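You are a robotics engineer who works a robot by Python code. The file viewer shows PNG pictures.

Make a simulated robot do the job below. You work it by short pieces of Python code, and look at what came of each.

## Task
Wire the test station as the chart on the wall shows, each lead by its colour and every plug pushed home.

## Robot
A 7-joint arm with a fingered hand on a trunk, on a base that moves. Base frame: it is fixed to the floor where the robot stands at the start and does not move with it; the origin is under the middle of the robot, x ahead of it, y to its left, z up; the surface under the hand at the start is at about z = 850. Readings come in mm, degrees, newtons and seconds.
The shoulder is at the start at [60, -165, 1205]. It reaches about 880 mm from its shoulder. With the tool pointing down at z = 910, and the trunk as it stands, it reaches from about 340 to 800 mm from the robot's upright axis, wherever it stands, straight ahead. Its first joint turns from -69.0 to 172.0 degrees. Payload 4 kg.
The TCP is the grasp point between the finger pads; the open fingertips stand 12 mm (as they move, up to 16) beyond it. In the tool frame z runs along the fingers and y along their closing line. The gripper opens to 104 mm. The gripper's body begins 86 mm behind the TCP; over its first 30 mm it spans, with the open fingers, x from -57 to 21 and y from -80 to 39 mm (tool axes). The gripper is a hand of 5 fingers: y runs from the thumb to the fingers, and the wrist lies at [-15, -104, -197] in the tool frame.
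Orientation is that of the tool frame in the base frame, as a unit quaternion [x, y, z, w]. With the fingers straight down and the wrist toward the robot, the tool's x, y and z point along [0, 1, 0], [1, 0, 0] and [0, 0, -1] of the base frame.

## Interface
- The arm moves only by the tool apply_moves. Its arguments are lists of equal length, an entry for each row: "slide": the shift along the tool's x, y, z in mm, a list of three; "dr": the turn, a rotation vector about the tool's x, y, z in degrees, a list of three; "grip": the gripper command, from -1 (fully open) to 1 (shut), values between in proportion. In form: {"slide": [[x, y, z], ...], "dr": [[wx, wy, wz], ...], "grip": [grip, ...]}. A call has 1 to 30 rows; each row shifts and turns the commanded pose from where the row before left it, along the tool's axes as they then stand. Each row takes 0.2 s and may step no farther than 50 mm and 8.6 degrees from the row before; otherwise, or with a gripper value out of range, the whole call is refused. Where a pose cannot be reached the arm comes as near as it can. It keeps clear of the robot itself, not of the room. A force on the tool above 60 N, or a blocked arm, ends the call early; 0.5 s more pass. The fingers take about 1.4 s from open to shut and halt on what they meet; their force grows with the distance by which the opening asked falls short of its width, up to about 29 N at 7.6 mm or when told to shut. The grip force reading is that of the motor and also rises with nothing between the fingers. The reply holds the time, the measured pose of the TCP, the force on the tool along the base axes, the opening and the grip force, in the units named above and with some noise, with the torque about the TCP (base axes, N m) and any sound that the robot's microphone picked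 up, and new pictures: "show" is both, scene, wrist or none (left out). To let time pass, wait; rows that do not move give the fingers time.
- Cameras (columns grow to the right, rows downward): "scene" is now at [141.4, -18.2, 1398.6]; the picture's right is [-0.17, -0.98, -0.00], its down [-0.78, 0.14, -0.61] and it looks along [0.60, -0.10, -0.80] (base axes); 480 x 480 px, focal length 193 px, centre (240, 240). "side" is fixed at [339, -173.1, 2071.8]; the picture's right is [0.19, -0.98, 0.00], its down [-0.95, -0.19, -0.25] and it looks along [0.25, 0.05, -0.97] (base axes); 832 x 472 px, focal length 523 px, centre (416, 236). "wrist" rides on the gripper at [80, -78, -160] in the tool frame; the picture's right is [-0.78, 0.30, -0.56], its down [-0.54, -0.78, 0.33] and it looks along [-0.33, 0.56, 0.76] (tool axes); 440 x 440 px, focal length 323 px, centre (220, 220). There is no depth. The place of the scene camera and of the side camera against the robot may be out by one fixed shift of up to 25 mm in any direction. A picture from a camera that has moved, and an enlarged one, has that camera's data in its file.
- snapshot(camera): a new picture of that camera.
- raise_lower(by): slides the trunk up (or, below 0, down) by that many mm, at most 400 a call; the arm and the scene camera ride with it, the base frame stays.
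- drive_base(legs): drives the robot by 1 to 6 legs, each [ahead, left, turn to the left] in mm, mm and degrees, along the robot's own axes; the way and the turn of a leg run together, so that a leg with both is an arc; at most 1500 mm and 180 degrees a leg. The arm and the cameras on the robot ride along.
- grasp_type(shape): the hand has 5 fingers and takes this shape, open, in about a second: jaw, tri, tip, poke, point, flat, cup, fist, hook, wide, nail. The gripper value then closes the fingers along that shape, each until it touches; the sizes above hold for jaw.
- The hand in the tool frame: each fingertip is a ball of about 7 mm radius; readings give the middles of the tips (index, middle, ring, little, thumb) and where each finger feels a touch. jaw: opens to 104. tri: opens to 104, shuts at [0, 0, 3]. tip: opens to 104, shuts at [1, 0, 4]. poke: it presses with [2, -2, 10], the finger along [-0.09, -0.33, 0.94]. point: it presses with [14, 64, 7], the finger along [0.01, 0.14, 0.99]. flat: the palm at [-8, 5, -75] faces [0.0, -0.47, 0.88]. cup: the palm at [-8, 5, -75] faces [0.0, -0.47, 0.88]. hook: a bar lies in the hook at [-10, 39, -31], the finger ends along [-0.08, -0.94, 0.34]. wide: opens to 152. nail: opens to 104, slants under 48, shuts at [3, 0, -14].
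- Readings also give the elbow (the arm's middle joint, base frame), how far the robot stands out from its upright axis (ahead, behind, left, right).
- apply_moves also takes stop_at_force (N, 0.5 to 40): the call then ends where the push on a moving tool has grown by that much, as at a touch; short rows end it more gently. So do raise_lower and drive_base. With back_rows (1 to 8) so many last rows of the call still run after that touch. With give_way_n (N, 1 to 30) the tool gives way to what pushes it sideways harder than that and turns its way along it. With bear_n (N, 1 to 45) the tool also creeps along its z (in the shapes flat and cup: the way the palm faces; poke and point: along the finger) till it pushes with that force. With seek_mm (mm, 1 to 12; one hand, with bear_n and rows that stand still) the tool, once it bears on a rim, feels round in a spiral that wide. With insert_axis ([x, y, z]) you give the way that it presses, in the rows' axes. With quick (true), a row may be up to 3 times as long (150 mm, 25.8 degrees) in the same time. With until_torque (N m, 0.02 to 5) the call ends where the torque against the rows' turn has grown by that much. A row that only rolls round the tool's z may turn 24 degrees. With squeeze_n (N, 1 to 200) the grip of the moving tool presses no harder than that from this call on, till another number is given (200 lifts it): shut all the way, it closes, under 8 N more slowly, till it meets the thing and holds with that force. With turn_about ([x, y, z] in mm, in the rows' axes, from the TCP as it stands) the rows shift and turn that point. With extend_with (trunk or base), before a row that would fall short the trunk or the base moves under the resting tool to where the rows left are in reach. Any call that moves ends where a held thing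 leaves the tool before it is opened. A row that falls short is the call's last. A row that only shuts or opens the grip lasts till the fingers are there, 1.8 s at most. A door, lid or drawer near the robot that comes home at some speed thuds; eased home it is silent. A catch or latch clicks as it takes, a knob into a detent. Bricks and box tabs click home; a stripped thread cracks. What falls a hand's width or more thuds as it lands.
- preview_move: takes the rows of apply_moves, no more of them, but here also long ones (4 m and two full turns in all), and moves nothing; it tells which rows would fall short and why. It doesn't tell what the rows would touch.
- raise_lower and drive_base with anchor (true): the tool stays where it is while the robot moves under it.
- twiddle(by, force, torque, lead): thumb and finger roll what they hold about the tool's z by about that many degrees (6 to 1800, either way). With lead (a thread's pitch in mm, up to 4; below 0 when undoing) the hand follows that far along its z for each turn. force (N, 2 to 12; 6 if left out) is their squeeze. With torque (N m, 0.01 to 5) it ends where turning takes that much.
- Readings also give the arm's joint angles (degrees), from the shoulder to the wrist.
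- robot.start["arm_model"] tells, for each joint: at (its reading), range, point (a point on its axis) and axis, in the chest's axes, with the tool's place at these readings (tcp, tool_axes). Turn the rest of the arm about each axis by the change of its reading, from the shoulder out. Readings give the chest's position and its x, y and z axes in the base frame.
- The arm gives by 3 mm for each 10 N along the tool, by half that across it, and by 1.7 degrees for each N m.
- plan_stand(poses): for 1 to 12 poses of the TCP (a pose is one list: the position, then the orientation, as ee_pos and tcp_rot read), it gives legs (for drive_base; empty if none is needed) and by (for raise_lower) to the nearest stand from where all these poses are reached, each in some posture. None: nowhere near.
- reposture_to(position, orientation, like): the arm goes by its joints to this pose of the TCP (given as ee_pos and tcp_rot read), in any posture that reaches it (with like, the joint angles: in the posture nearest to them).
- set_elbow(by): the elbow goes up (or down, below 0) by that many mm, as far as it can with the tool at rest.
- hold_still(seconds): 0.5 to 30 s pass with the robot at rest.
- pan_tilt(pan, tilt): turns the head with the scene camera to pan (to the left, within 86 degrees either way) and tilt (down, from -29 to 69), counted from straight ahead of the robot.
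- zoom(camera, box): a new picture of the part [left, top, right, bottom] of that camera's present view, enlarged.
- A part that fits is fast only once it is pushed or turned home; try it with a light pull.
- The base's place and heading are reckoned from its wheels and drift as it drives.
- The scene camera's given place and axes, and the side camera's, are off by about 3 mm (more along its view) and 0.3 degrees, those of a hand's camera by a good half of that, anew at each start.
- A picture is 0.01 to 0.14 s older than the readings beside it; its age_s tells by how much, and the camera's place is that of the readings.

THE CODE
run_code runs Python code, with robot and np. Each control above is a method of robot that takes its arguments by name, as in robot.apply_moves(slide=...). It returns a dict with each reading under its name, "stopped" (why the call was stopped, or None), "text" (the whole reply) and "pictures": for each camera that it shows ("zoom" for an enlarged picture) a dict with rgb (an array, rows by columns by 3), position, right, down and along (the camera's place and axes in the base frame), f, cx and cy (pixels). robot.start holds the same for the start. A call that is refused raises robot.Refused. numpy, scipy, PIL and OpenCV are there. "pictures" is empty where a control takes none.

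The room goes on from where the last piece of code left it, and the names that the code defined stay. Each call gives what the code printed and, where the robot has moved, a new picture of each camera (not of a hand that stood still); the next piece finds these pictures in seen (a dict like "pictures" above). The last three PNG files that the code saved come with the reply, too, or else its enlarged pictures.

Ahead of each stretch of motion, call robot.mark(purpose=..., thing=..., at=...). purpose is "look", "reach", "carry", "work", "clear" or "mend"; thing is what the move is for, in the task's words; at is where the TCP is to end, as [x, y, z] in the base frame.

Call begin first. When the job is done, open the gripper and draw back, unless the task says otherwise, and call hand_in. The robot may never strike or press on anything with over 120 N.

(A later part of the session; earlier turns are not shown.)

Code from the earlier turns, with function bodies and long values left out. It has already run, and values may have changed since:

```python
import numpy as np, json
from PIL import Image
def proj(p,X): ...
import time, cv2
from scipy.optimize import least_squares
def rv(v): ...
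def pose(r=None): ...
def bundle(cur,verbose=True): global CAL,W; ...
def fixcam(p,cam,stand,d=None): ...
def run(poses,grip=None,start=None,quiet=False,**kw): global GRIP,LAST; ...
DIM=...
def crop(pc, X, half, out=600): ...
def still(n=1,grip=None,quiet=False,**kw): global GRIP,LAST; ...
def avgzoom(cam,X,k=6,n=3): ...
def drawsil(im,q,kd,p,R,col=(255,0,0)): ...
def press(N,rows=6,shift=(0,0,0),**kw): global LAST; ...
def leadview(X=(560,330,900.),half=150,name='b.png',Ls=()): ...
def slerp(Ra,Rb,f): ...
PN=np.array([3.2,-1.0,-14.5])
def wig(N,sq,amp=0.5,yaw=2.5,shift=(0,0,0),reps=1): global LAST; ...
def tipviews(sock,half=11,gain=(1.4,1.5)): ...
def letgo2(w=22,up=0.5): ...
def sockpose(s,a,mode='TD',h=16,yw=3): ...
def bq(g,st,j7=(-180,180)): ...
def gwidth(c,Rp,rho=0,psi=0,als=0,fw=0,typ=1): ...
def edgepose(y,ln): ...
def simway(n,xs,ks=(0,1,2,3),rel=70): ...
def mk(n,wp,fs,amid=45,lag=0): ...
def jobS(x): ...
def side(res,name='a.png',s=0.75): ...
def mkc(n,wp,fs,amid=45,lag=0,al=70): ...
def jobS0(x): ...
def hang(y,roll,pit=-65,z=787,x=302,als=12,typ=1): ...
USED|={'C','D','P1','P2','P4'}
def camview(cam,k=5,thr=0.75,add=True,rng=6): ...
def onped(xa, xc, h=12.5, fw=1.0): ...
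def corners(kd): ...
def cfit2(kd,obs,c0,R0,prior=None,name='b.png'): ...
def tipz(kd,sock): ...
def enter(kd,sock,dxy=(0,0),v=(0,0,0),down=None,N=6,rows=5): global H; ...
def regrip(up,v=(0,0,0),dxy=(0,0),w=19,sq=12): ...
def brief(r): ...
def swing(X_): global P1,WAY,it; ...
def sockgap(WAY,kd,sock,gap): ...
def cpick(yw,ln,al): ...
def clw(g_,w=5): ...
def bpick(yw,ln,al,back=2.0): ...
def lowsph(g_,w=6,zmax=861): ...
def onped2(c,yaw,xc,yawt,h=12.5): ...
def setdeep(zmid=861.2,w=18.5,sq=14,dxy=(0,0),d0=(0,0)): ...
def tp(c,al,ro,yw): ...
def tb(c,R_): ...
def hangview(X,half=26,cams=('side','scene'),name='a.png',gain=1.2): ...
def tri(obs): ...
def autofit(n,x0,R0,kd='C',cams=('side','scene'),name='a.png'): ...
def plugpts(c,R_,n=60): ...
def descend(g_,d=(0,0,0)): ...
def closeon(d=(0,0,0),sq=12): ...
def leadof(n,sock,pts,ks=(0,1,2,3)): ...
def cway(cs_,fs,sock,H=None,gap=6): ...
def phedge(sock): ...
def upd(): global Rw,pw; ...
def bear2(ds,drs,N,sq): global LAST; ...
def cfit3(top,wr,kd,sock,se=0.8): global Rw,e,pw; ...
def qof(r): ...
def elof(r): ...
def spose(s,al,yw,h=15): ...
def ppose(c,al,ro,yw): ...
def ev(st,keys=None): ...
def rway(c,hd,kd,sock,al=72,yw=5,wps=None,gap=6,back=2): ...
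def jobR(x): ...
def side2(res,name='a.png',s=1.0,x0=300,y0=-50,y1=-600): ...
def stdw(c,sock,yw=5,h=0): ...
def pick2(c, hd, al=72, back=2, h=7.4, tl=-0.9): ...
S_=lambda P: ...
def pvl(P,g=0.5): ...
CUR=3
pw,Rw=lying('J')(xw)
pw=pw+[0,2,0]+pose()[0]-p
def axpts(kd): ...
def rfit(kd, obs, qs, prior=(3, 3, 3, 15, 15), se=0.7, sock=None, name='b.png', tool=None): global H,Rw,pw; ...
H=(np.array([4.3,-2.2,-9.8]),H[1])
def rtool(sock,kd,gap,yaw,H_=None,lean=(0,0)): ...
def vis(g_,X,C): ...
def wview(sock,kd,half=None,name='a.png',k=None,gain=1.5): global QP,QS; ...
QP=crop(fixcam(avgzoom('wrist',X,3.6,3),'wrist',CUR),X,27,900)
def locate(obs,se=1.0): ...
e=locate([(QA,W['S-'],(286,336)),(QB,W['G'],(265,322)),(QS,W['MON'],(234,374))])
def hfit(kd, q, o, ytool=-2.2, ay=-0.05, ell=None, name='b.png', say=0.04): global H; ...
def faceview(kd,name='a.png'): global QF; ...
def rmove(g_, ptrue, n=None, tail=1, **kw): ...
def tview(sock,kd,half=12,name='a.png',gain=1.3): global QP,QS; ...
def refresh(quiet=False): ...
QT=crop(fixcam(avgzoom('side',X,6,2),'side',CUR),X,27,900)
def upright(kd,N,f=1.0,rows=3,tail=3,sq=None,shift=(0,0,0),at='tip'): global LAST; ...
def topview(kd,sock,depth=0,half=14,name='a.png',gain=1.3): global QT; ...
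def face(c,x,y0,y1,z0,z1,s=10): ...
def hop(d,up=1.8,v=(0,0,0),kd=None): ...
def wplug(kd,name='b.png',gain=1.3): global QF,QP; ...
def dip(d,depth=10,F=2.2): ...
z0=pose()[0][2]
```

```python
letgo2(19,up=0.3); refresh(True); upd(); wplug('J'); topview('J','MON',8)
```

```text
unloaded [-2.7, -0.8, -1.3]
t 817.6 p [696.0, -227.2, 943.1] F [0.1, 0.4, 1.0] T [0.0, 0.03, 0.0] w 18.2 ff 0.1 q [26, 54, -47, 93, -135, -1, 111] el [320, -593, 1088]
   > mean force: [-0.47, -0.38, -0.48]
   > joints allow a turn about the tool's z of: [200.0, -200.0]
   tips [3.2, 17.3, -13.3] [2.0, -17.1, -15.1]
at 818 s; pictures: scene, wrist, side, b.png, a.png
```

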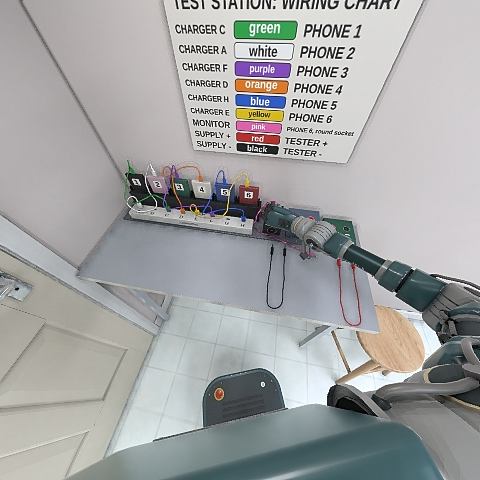

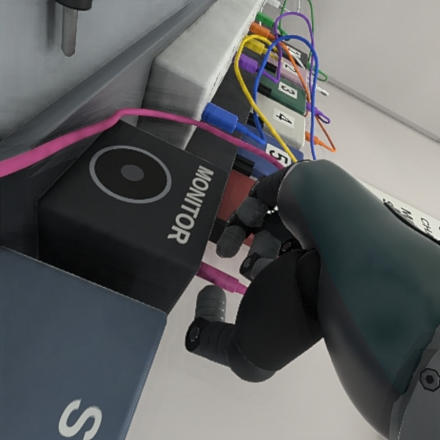

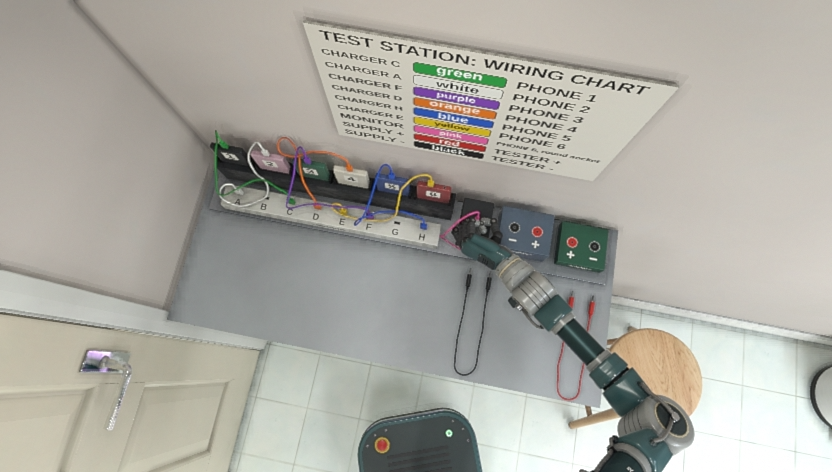

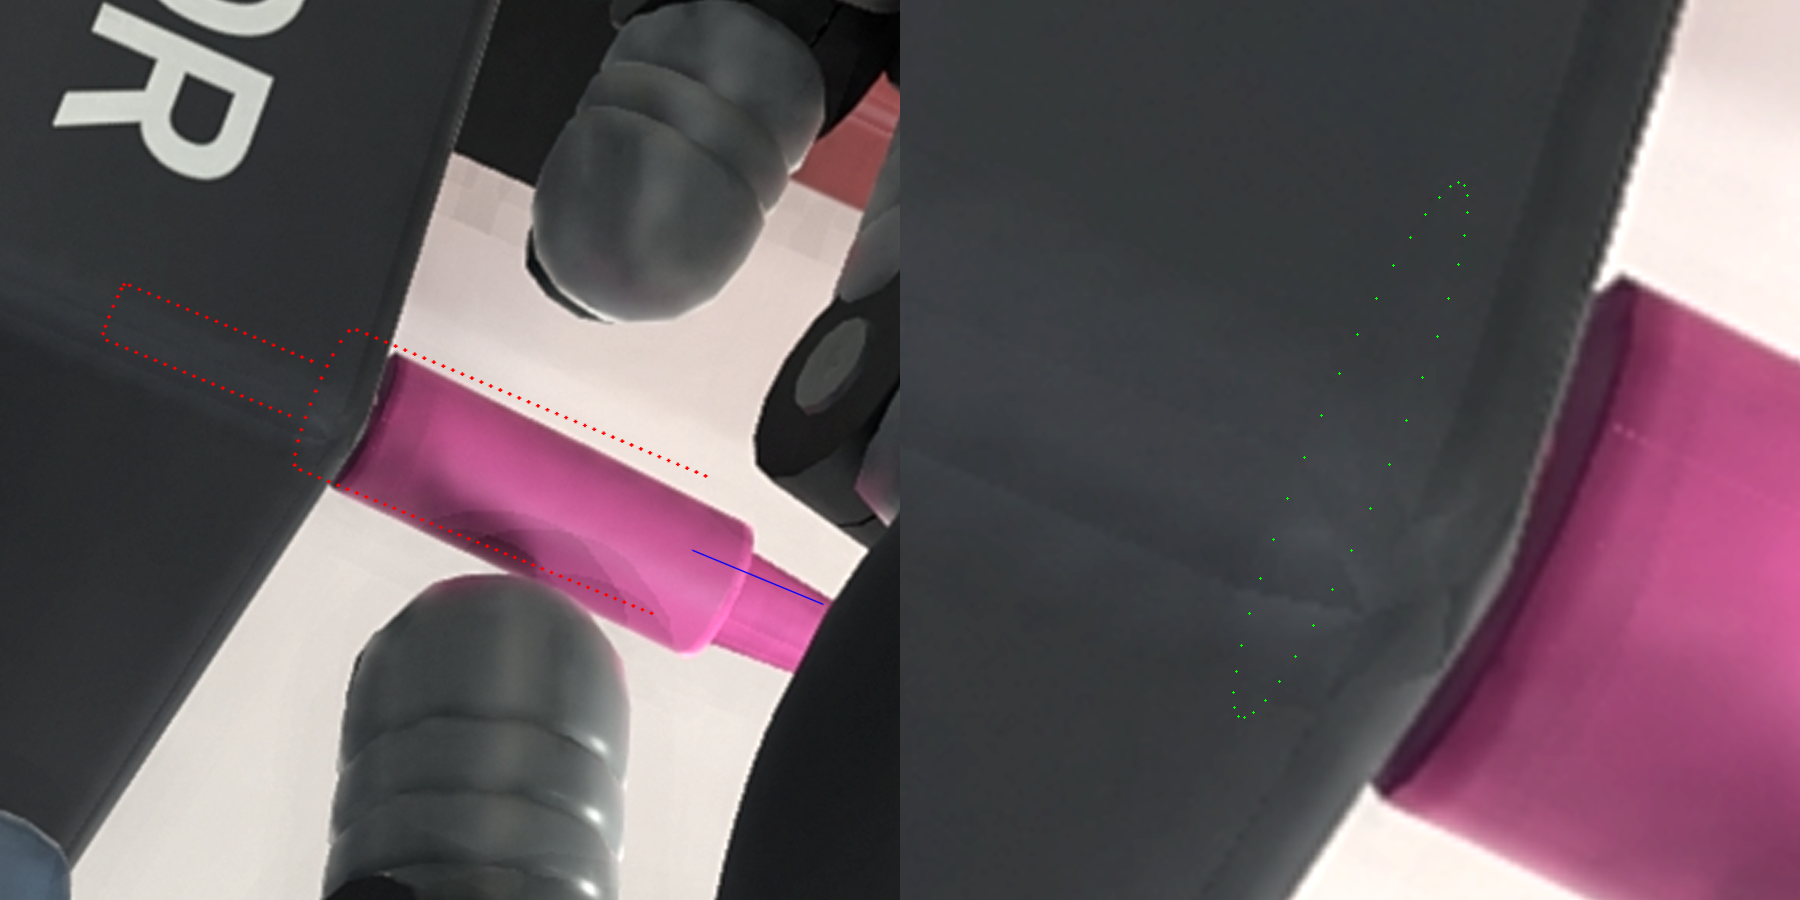

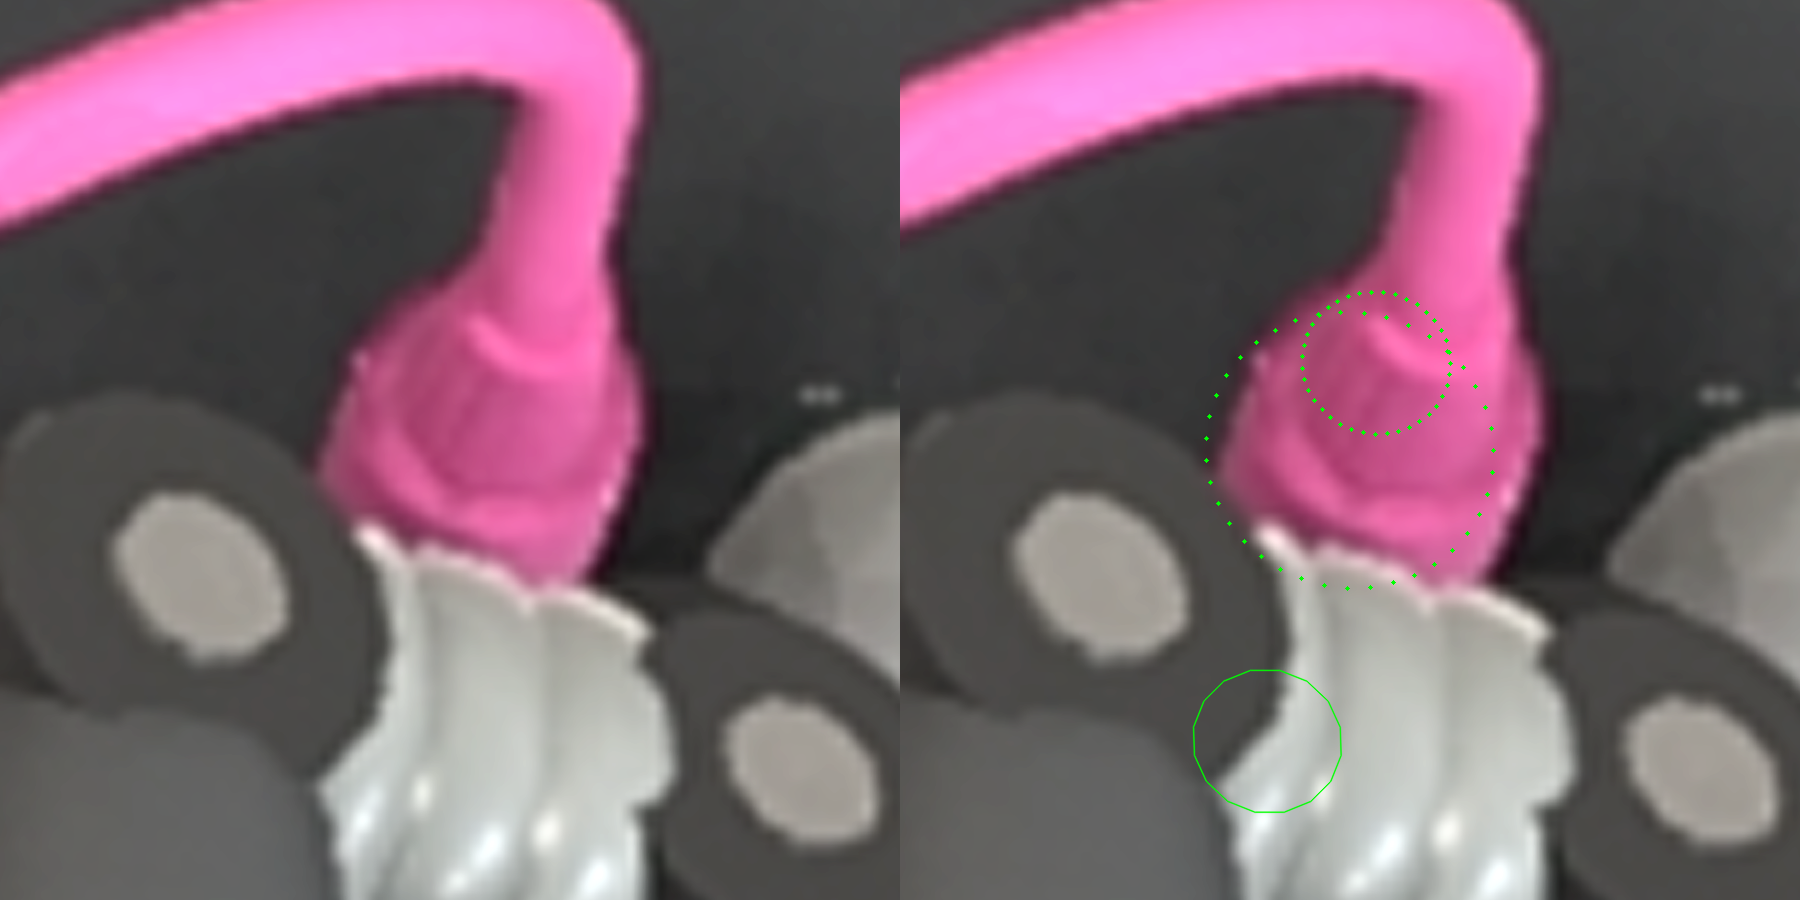

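```python
def infit(kd,sock,top,wr,depth=8,e0=(-0.3,4,1),se=1.0):
    # plug standing in its socket: lean, depth and the hand's offset from the readings
    global pw,Rw,H,e
    K=axpts(kd); R00=rv([0,np.pi/2,0]); p,R=pose()
    def mk_(x): A=rv(np.radians([x[0],x[1],0]))@R00; return W[sock]+A[:,0]*(x[2]-K['tip']),A
    def res(x):
        c,A=mk_(x); return np.concatenate([(proj(QT,c+A[:,0]*K[k])-uv)/6 for k,uv in top.items()]+[(proj(QP,c+A[:,0]*K[k]-x[3:])-uv)/2.5 for k,uv in wr.items()]+[(x[3:]-e0)/se,[(x[2]-depth)/3]])
    s=least_squares(res,np.r_[0,0,depth,e0],loss='soft_l1'); c,A=mk_(s.x); e=s.x[3:]; pw,Rw=c-e,A; H=(R.T@(pw-p),R.T@Rw); print('lean',np.degrees(A[:2,0]),'depth',s.x[2].round(1),'e',e,'in tool',H[0],'res',s.fun.round(1))
infit('J','MON',dict(rear=(505,405),rel=(545,312)),dict(front=(364,421),rear=(720,588)))
p,R=pose(); d=pw-Rw[:,0]*3.0-(p+R@PN); print(d,R.T@d)
```

```text
lean [-3.35  0.96] depth 7.4 e [-0.72  2.13  1.64] in tool [  1.5   -3.52 -10.66] res [-0.3  0.5 -0.3 -0.4 -0.6 -1.2  0.7  2.  -0.4 -1.9  0.6 -0.2]
[ 4.75 -1.69  3.58] [-4.63 -2.55  3.21]
at 818 s; pictures: none, as the robot has not moved
```

```python
def regr(d,v=(0,0,0),sq=12):
    p,R=pose(); Rn=rv(np.radians(v))@R; d=np.array(d,float)+R@PN-Rn@PN
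    run([(p+d*f,slerp(R,Rn,f)) for f in (.4,.8,1,1)],start=(p,R),quiet=True); r=still(1,grip=1,squeeze_n=sq); refresh(True); return r
regr((4.6,-1.0,3.6)); wplug('J'); topview('J','MON',7.5)
```

```text
t 820.0 p [700.4, -226.5, 948.6] F [-0.2, 0.7, 1.2] T [0.03, 0.0, -0.01] w 3.6 ff 12.2 q [27, 54, -48, 93, -134, -1, 111] el [324, -594, 1089]
   > mean force: [-0.18, 0.33, 0.16]
   > touch: [[5.9, 2.0, -13.3], -, -, -, [3.1, -6.6, -15.0]]
   > joints allow a turn about the tool's z of: [200.0, -200.0]
   tips [6.8, 7.2, -13.3] [2.8, -12.0, -16.0]
at 820 s; pictures: scene, wrist, side, b.png, a.png
```

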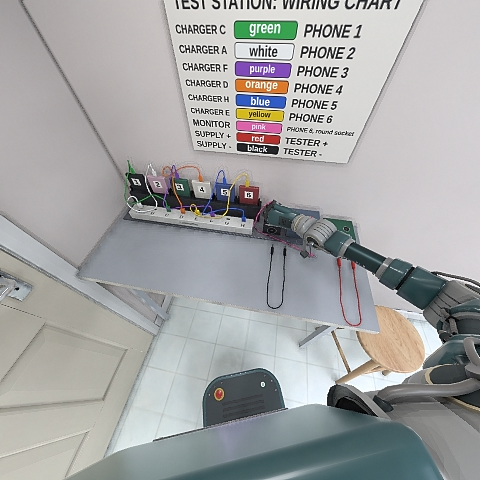

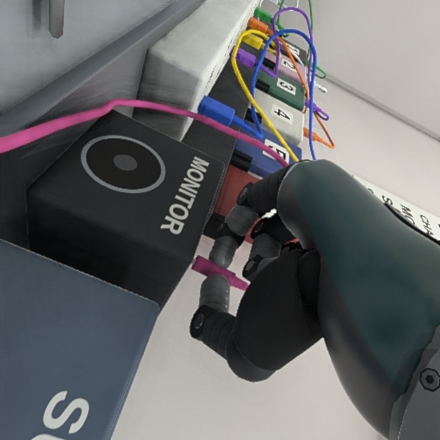

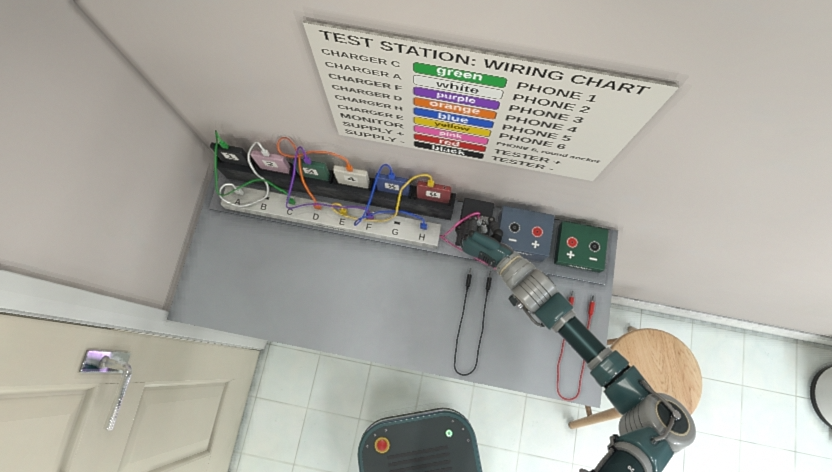

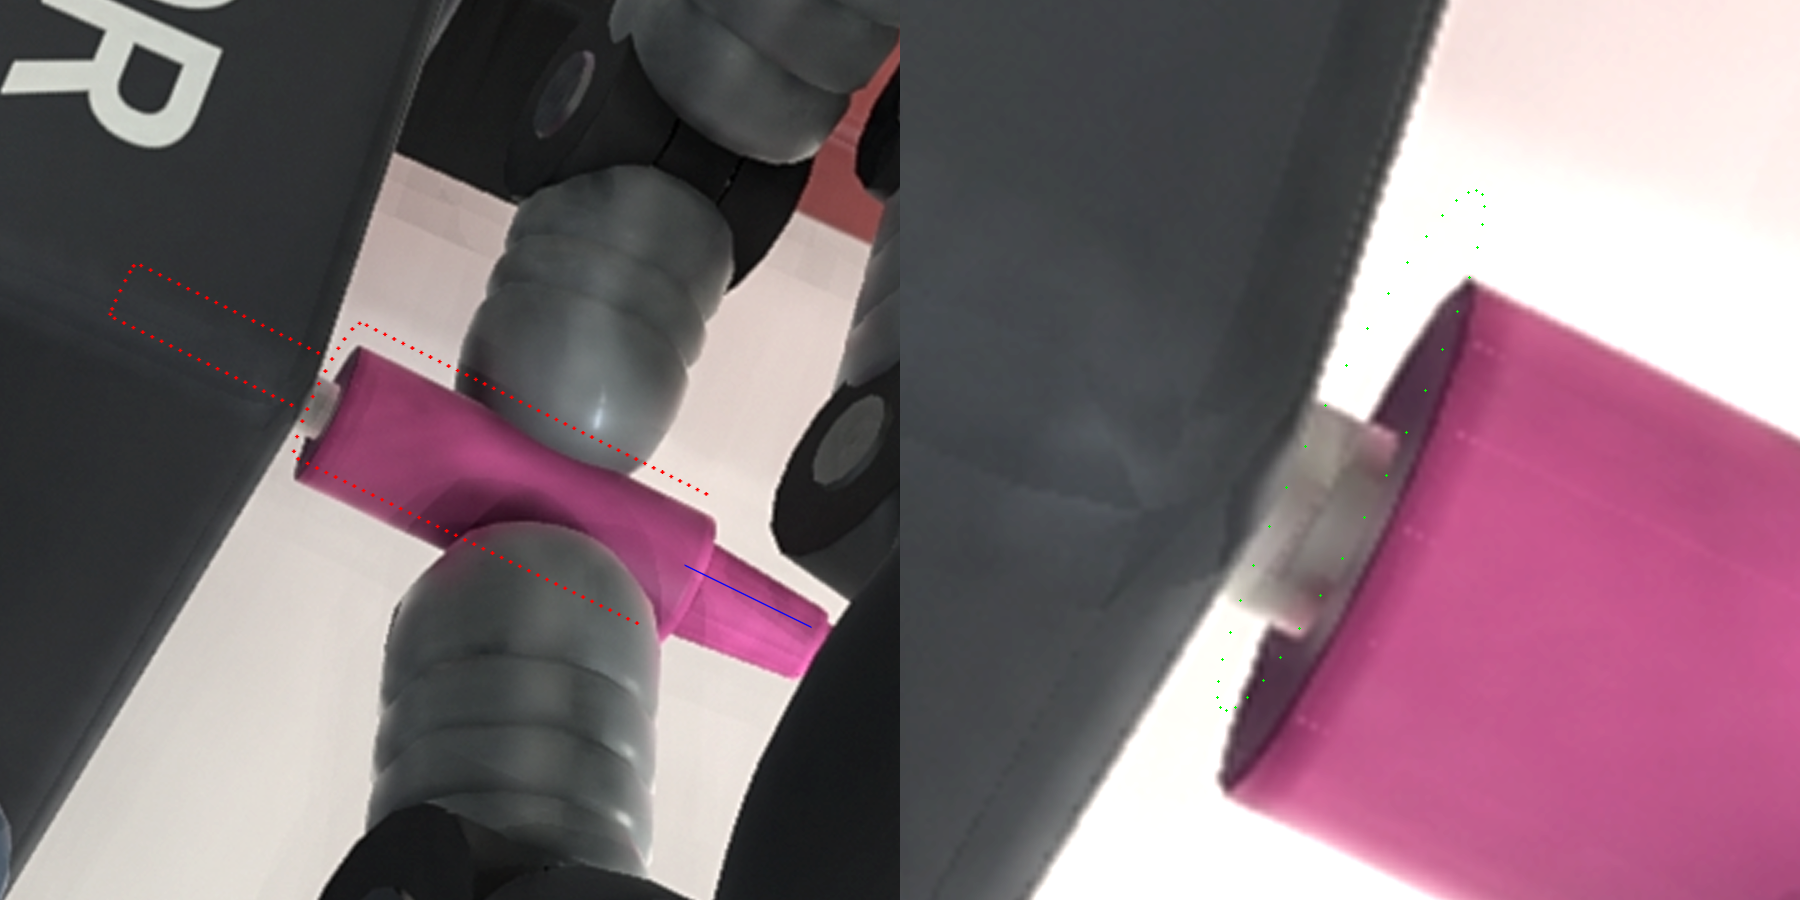

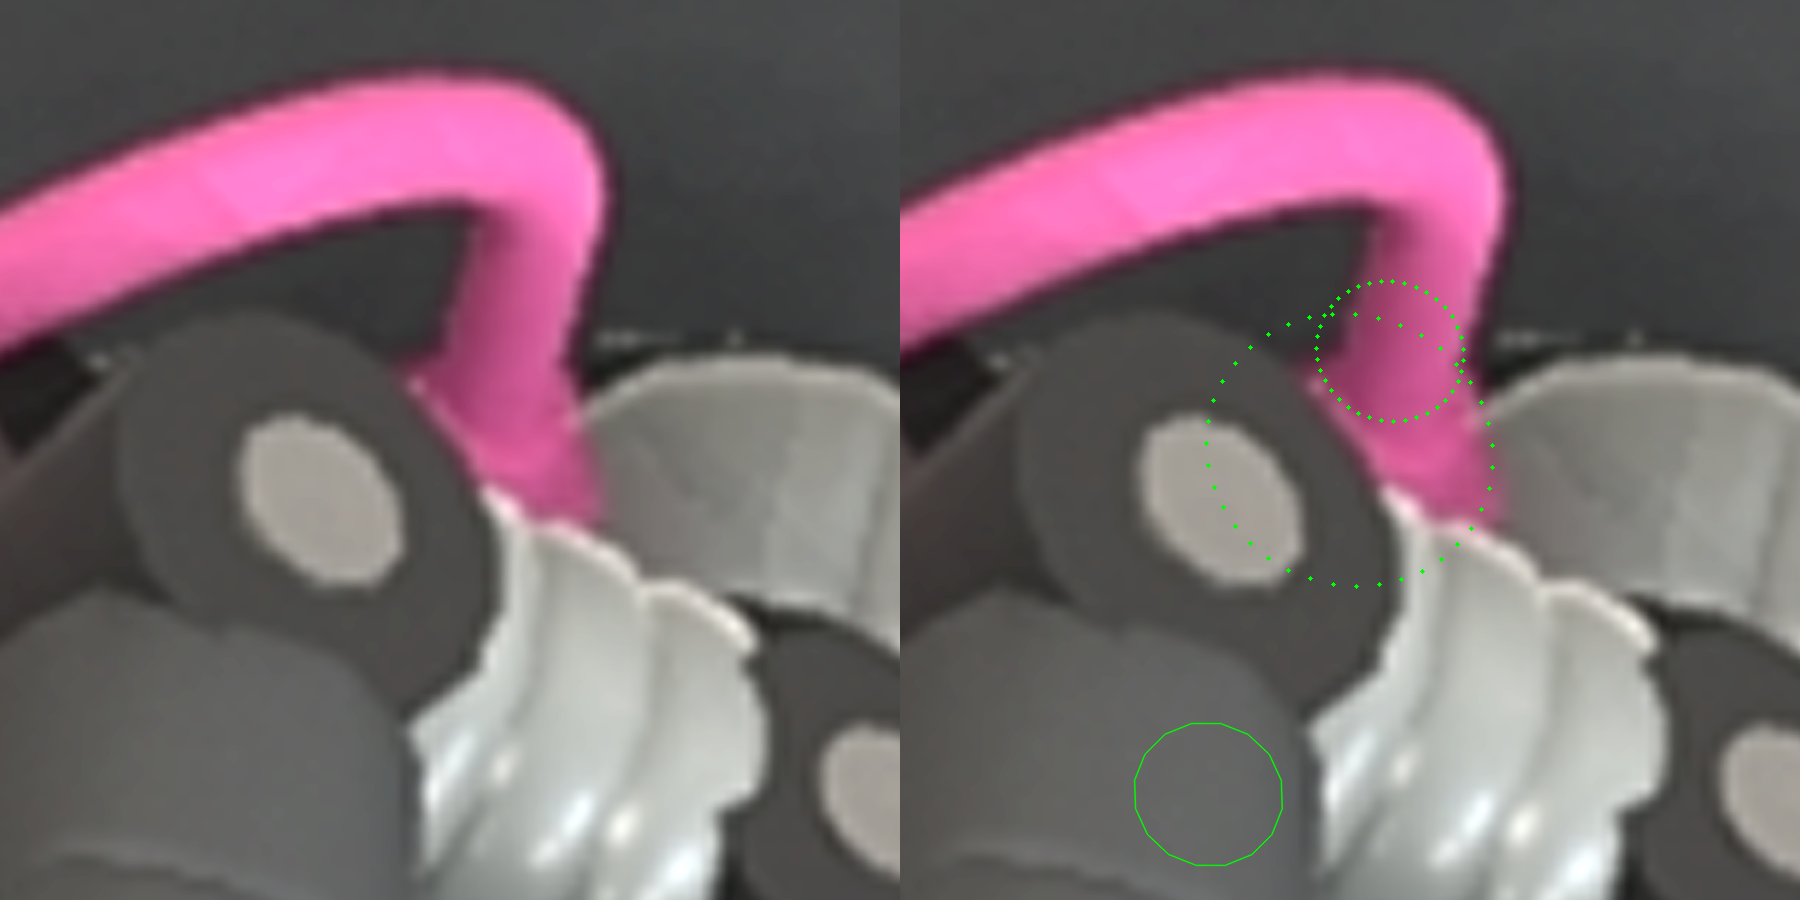

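```python
z0=pose()[0][2]; bear2([(-0.15,0.3,0)]*3+[(0,0,0)]*5,[(0,0,0)]*8,10,14); refresh(True); print('went',z0-pose()[0][2]); upd(); wplug('J'); topview('J','MON',13)
```

```text
t 821.8 p [698.8, -227.2, 942.8] F [-0.9, 2.5, 8.8] T [0.05, 0.14, -0.04] w 3.5 ff 14.0 q [27, 54, -49, 92, -134, -2, 111] el [323, -594, 1091]
   > mean force: [-0.49, 1.6, 8.01]
   > touch: [[4.8, 2.8, -13.7], -, -, -, [1.9, -6.6, -15.1]]
   > joints allow a turn about the tool's z of: [210.0, -200.0]
   tips [5.7, 6.8, -14.0] [2.2, -10.8, -16.8]
went 3.542466620134064
went 4.836643067290765
at 822 s; pictures: scene, wrist, side, b.png, a.png
```

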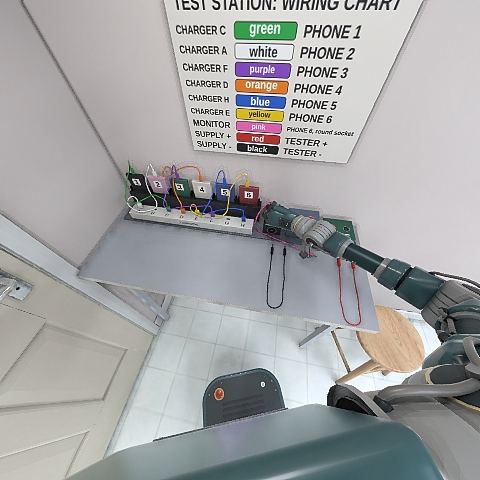

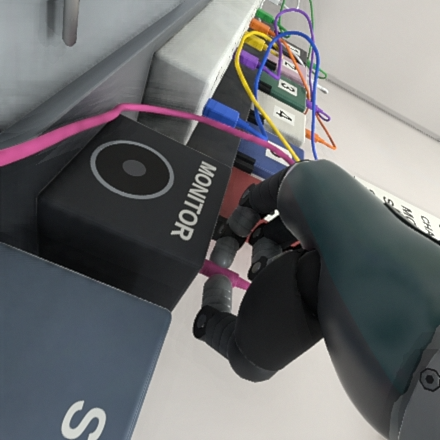

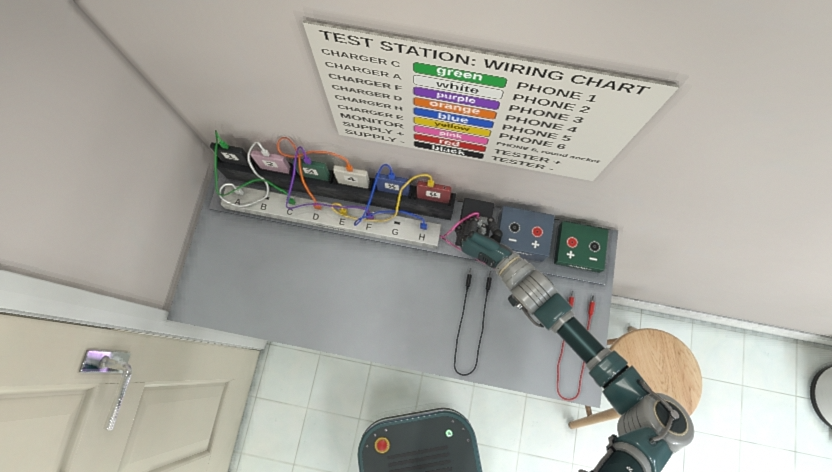

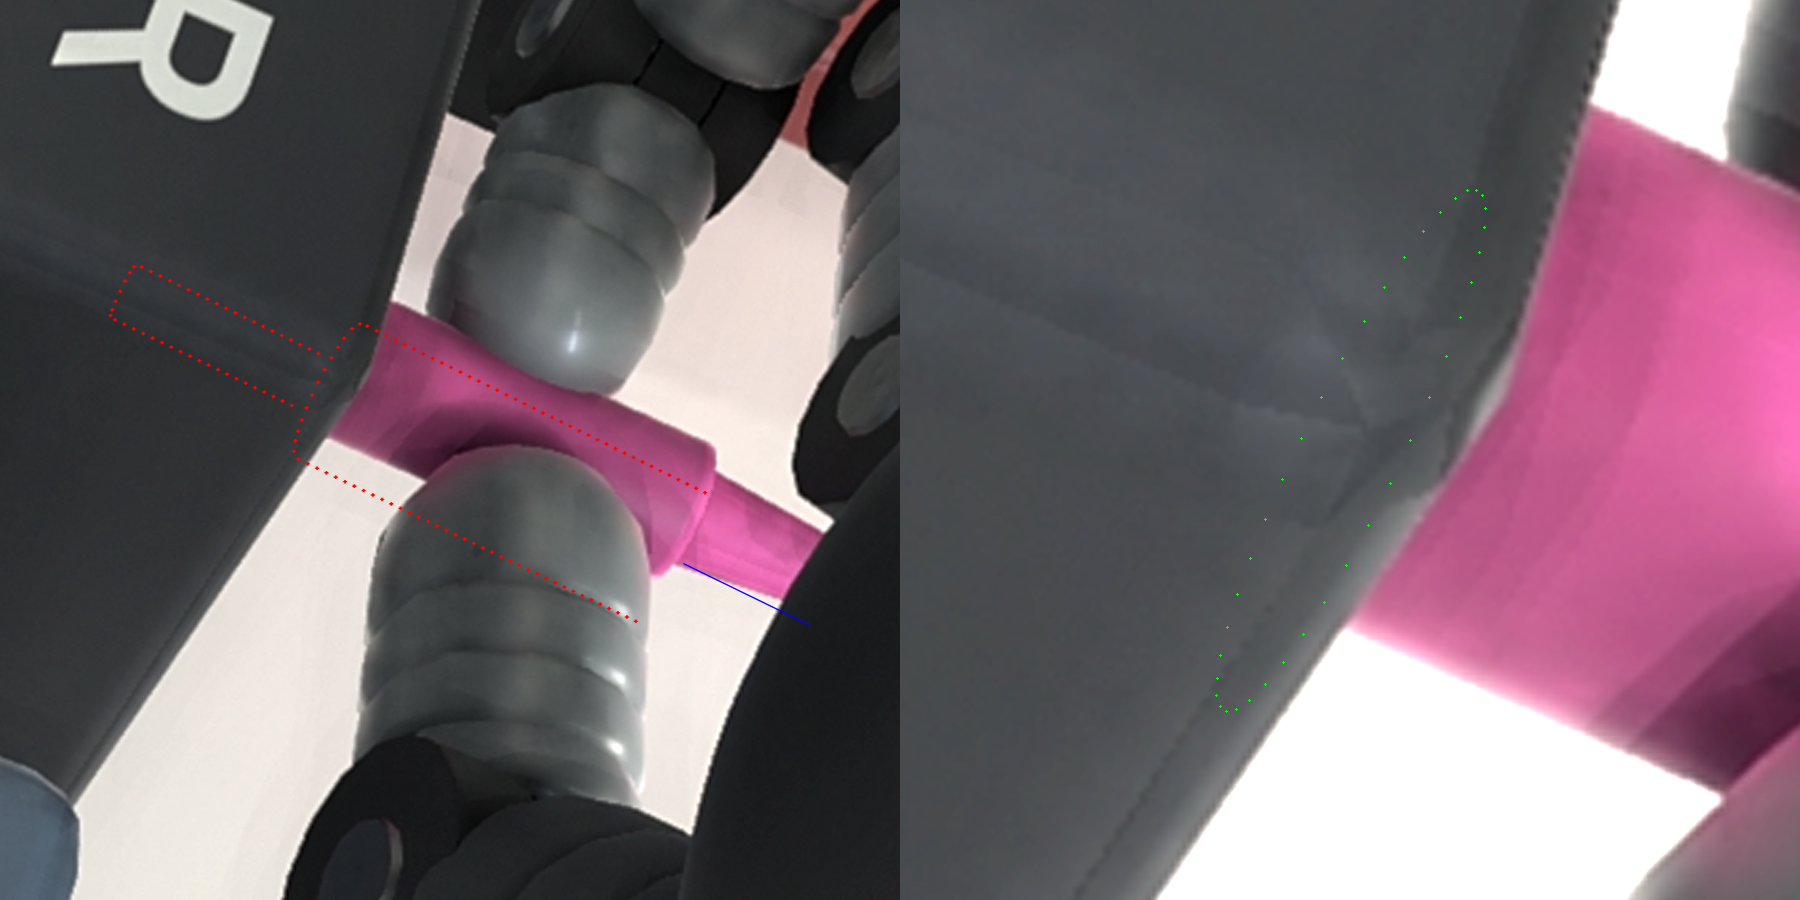

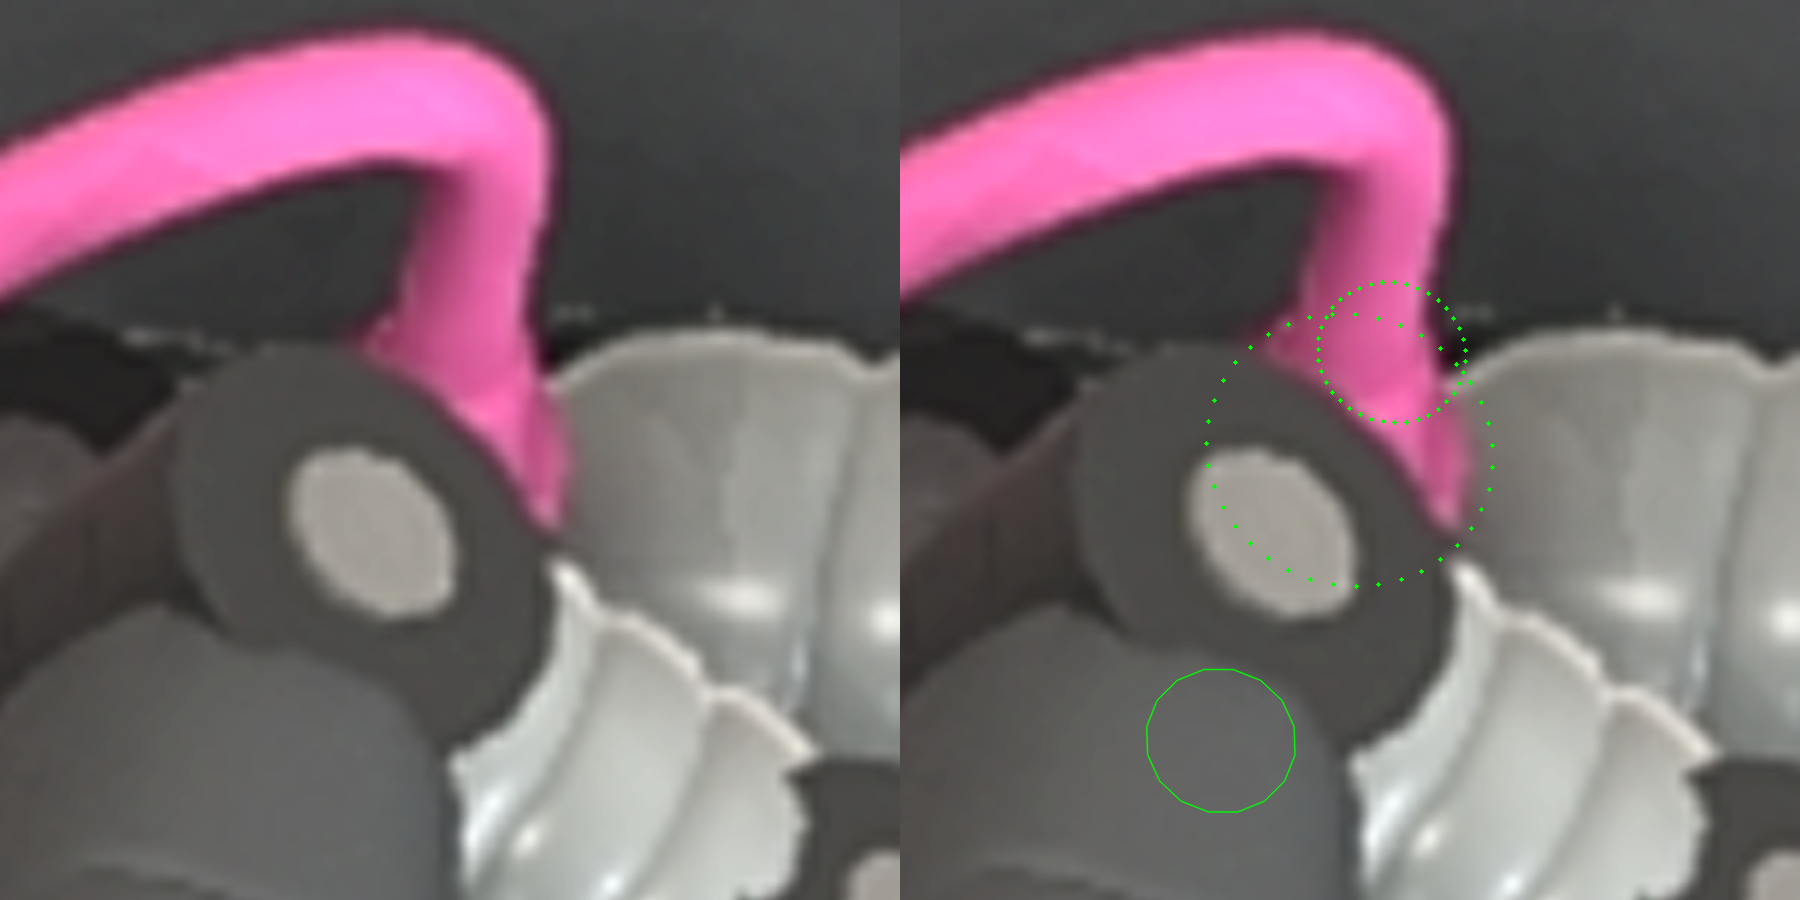

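```python
z0=pose()[0][2]; bear2([(-0.2,0.35,0)]*3+[(0,0,0)]*5,[(0.6,0,0)]*3+[(0,0,0)]*5,14,18); refresh(True); print('went',z0-pose()[0][2]); upd(); wplug('J'); topview('J','MON',14)
```

```text
t 823.6 p [699.6, -226.6, 936.7] F [-1.0, 0.2, 12.1] T [-0.05, 0.17, -0.03] w 3.0 ff 18.1 q [27, 53, -50, 90, -133, -5, 111] el [324, -590, 1089]
   > mean force: [-1.15, -0.45, 10.49]
   > touch: [[4.9, 1.9, -13.6], -, -, -, [1.2, -5.5, -14.9]]
   > joints allow a turn about the tool's z of: [220.0, -200.0]
   > heard: snap
   tips [4.4, 6.1, -13.9] [1.0, -11.1, -16.5]
went 4.805823552843208
went 5.682923238262333
at 824 s; pictures: scene, wrist, side, b.png, a.png
```

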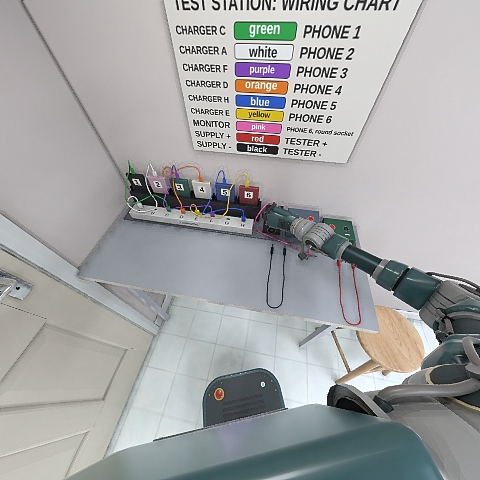

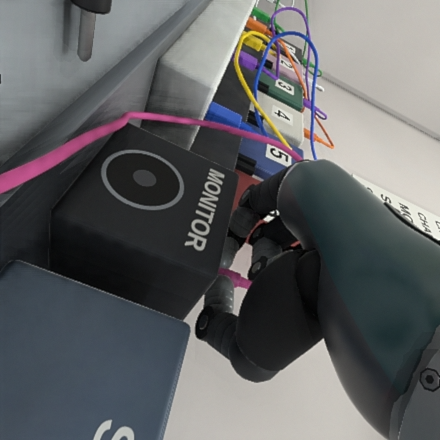

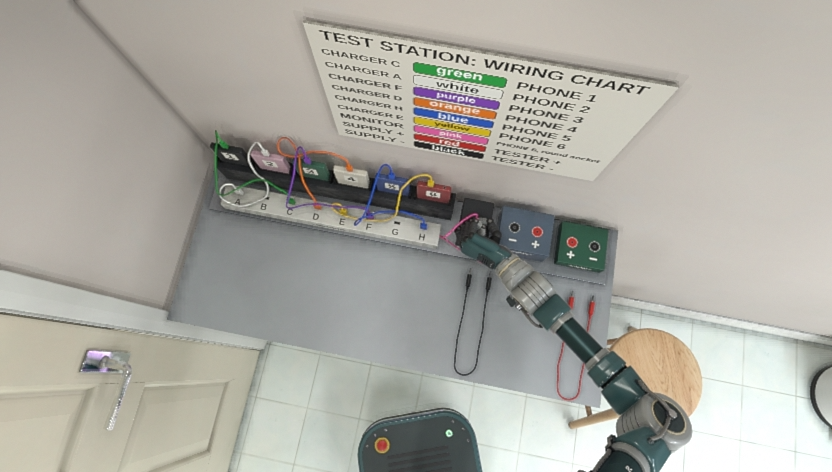

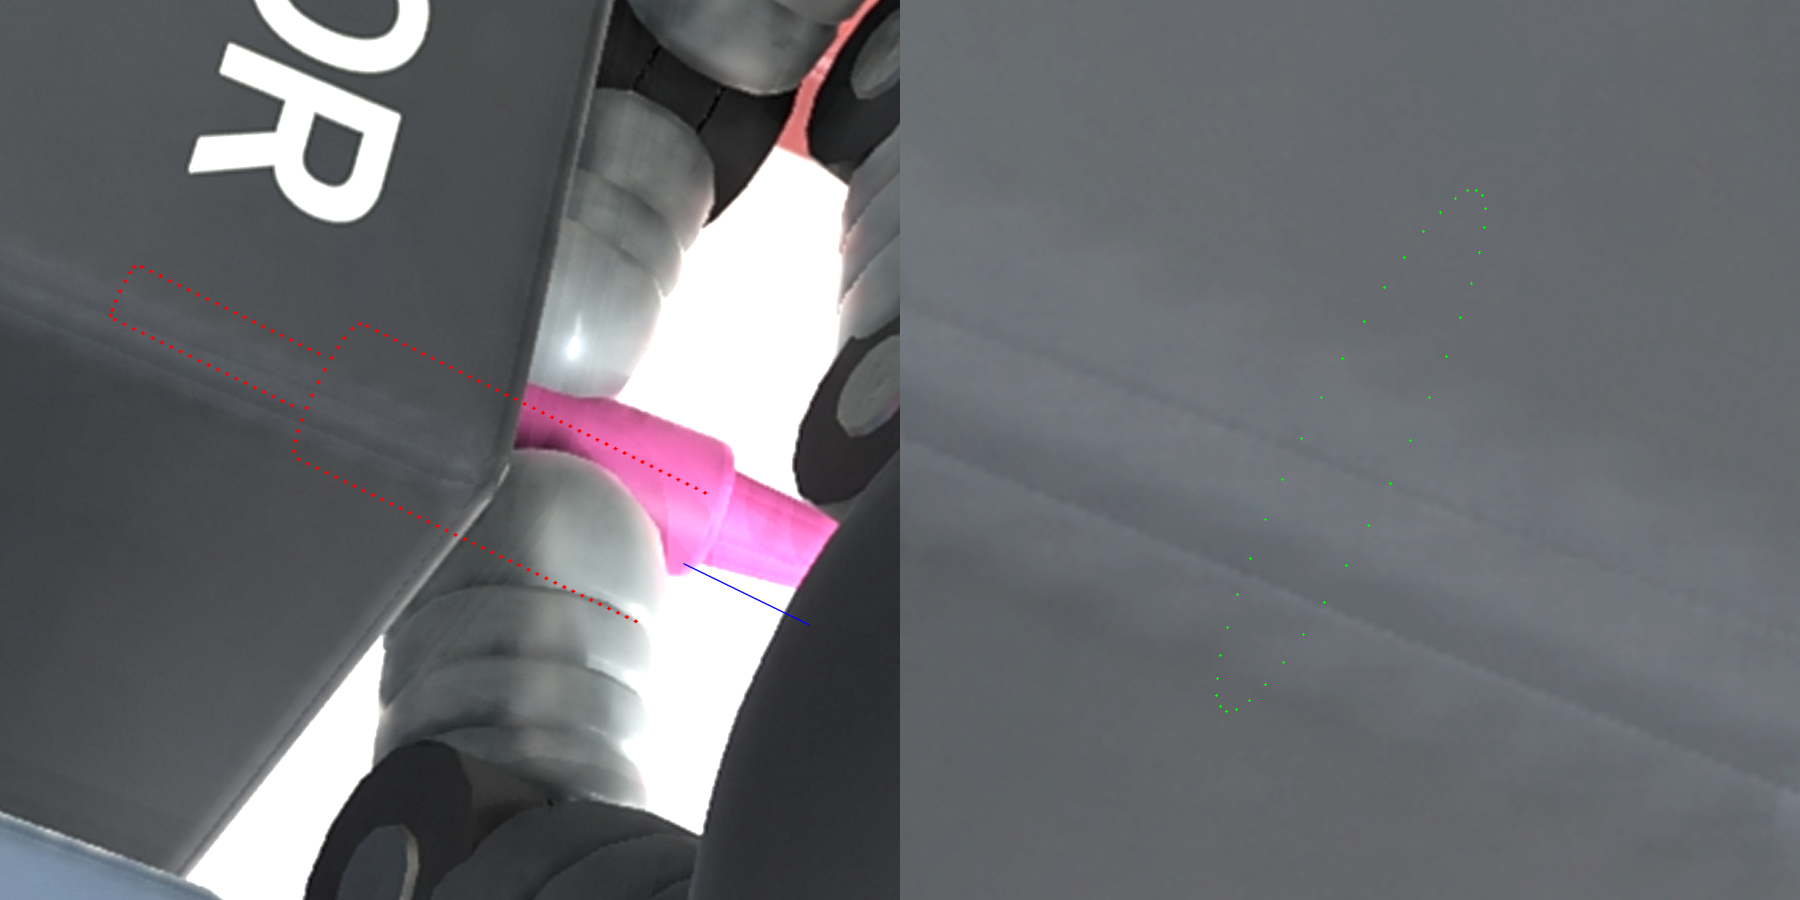

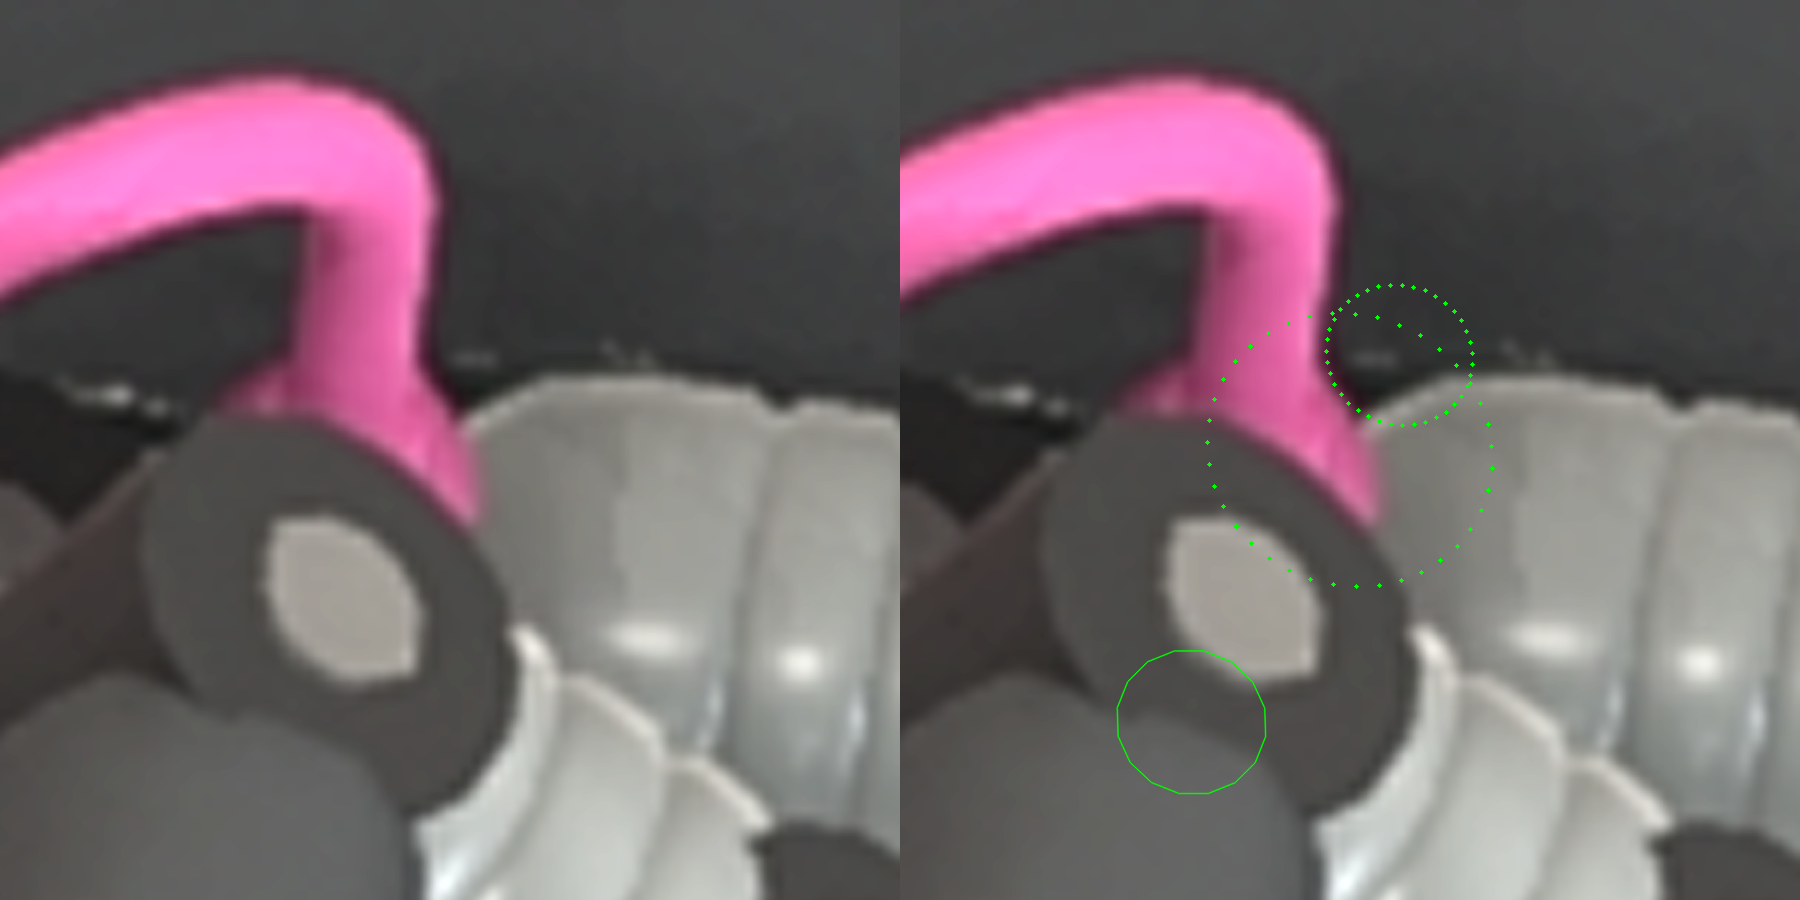

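```python
USED.add('MON')
robot.mark(purpose='clear',thing='pink plug in the monitor',at=(pose()[0]+[-70,-30,40]).tolist())
letgo2(20,up=1.0); leadview((620,-300,900),170)
s=robot.snapshot(camera='scene')['pictures']['scene']
```

```text
unloaded [-0.5, -1.0, 6.0]
t 826.9 p [699.4, -227.2, 938.3] F [0.4, -0.4, 0.1] T [-0.01, 0.01, 0.01] w 20.0 ff 0.0 q [27, 54, -49, 91, -133, -4, 110] el [320, -590, 1087]
   > mean force: [-0.22, -0.04, -0.15]
   > joints allow a turn about the tool's z of: [210.0, -200.0]
   tips [3.0, 17.7, -14.7] [3.4, -18.4, -14.4]
at 827 s; pictures: scene, wrist, side, b.png
```

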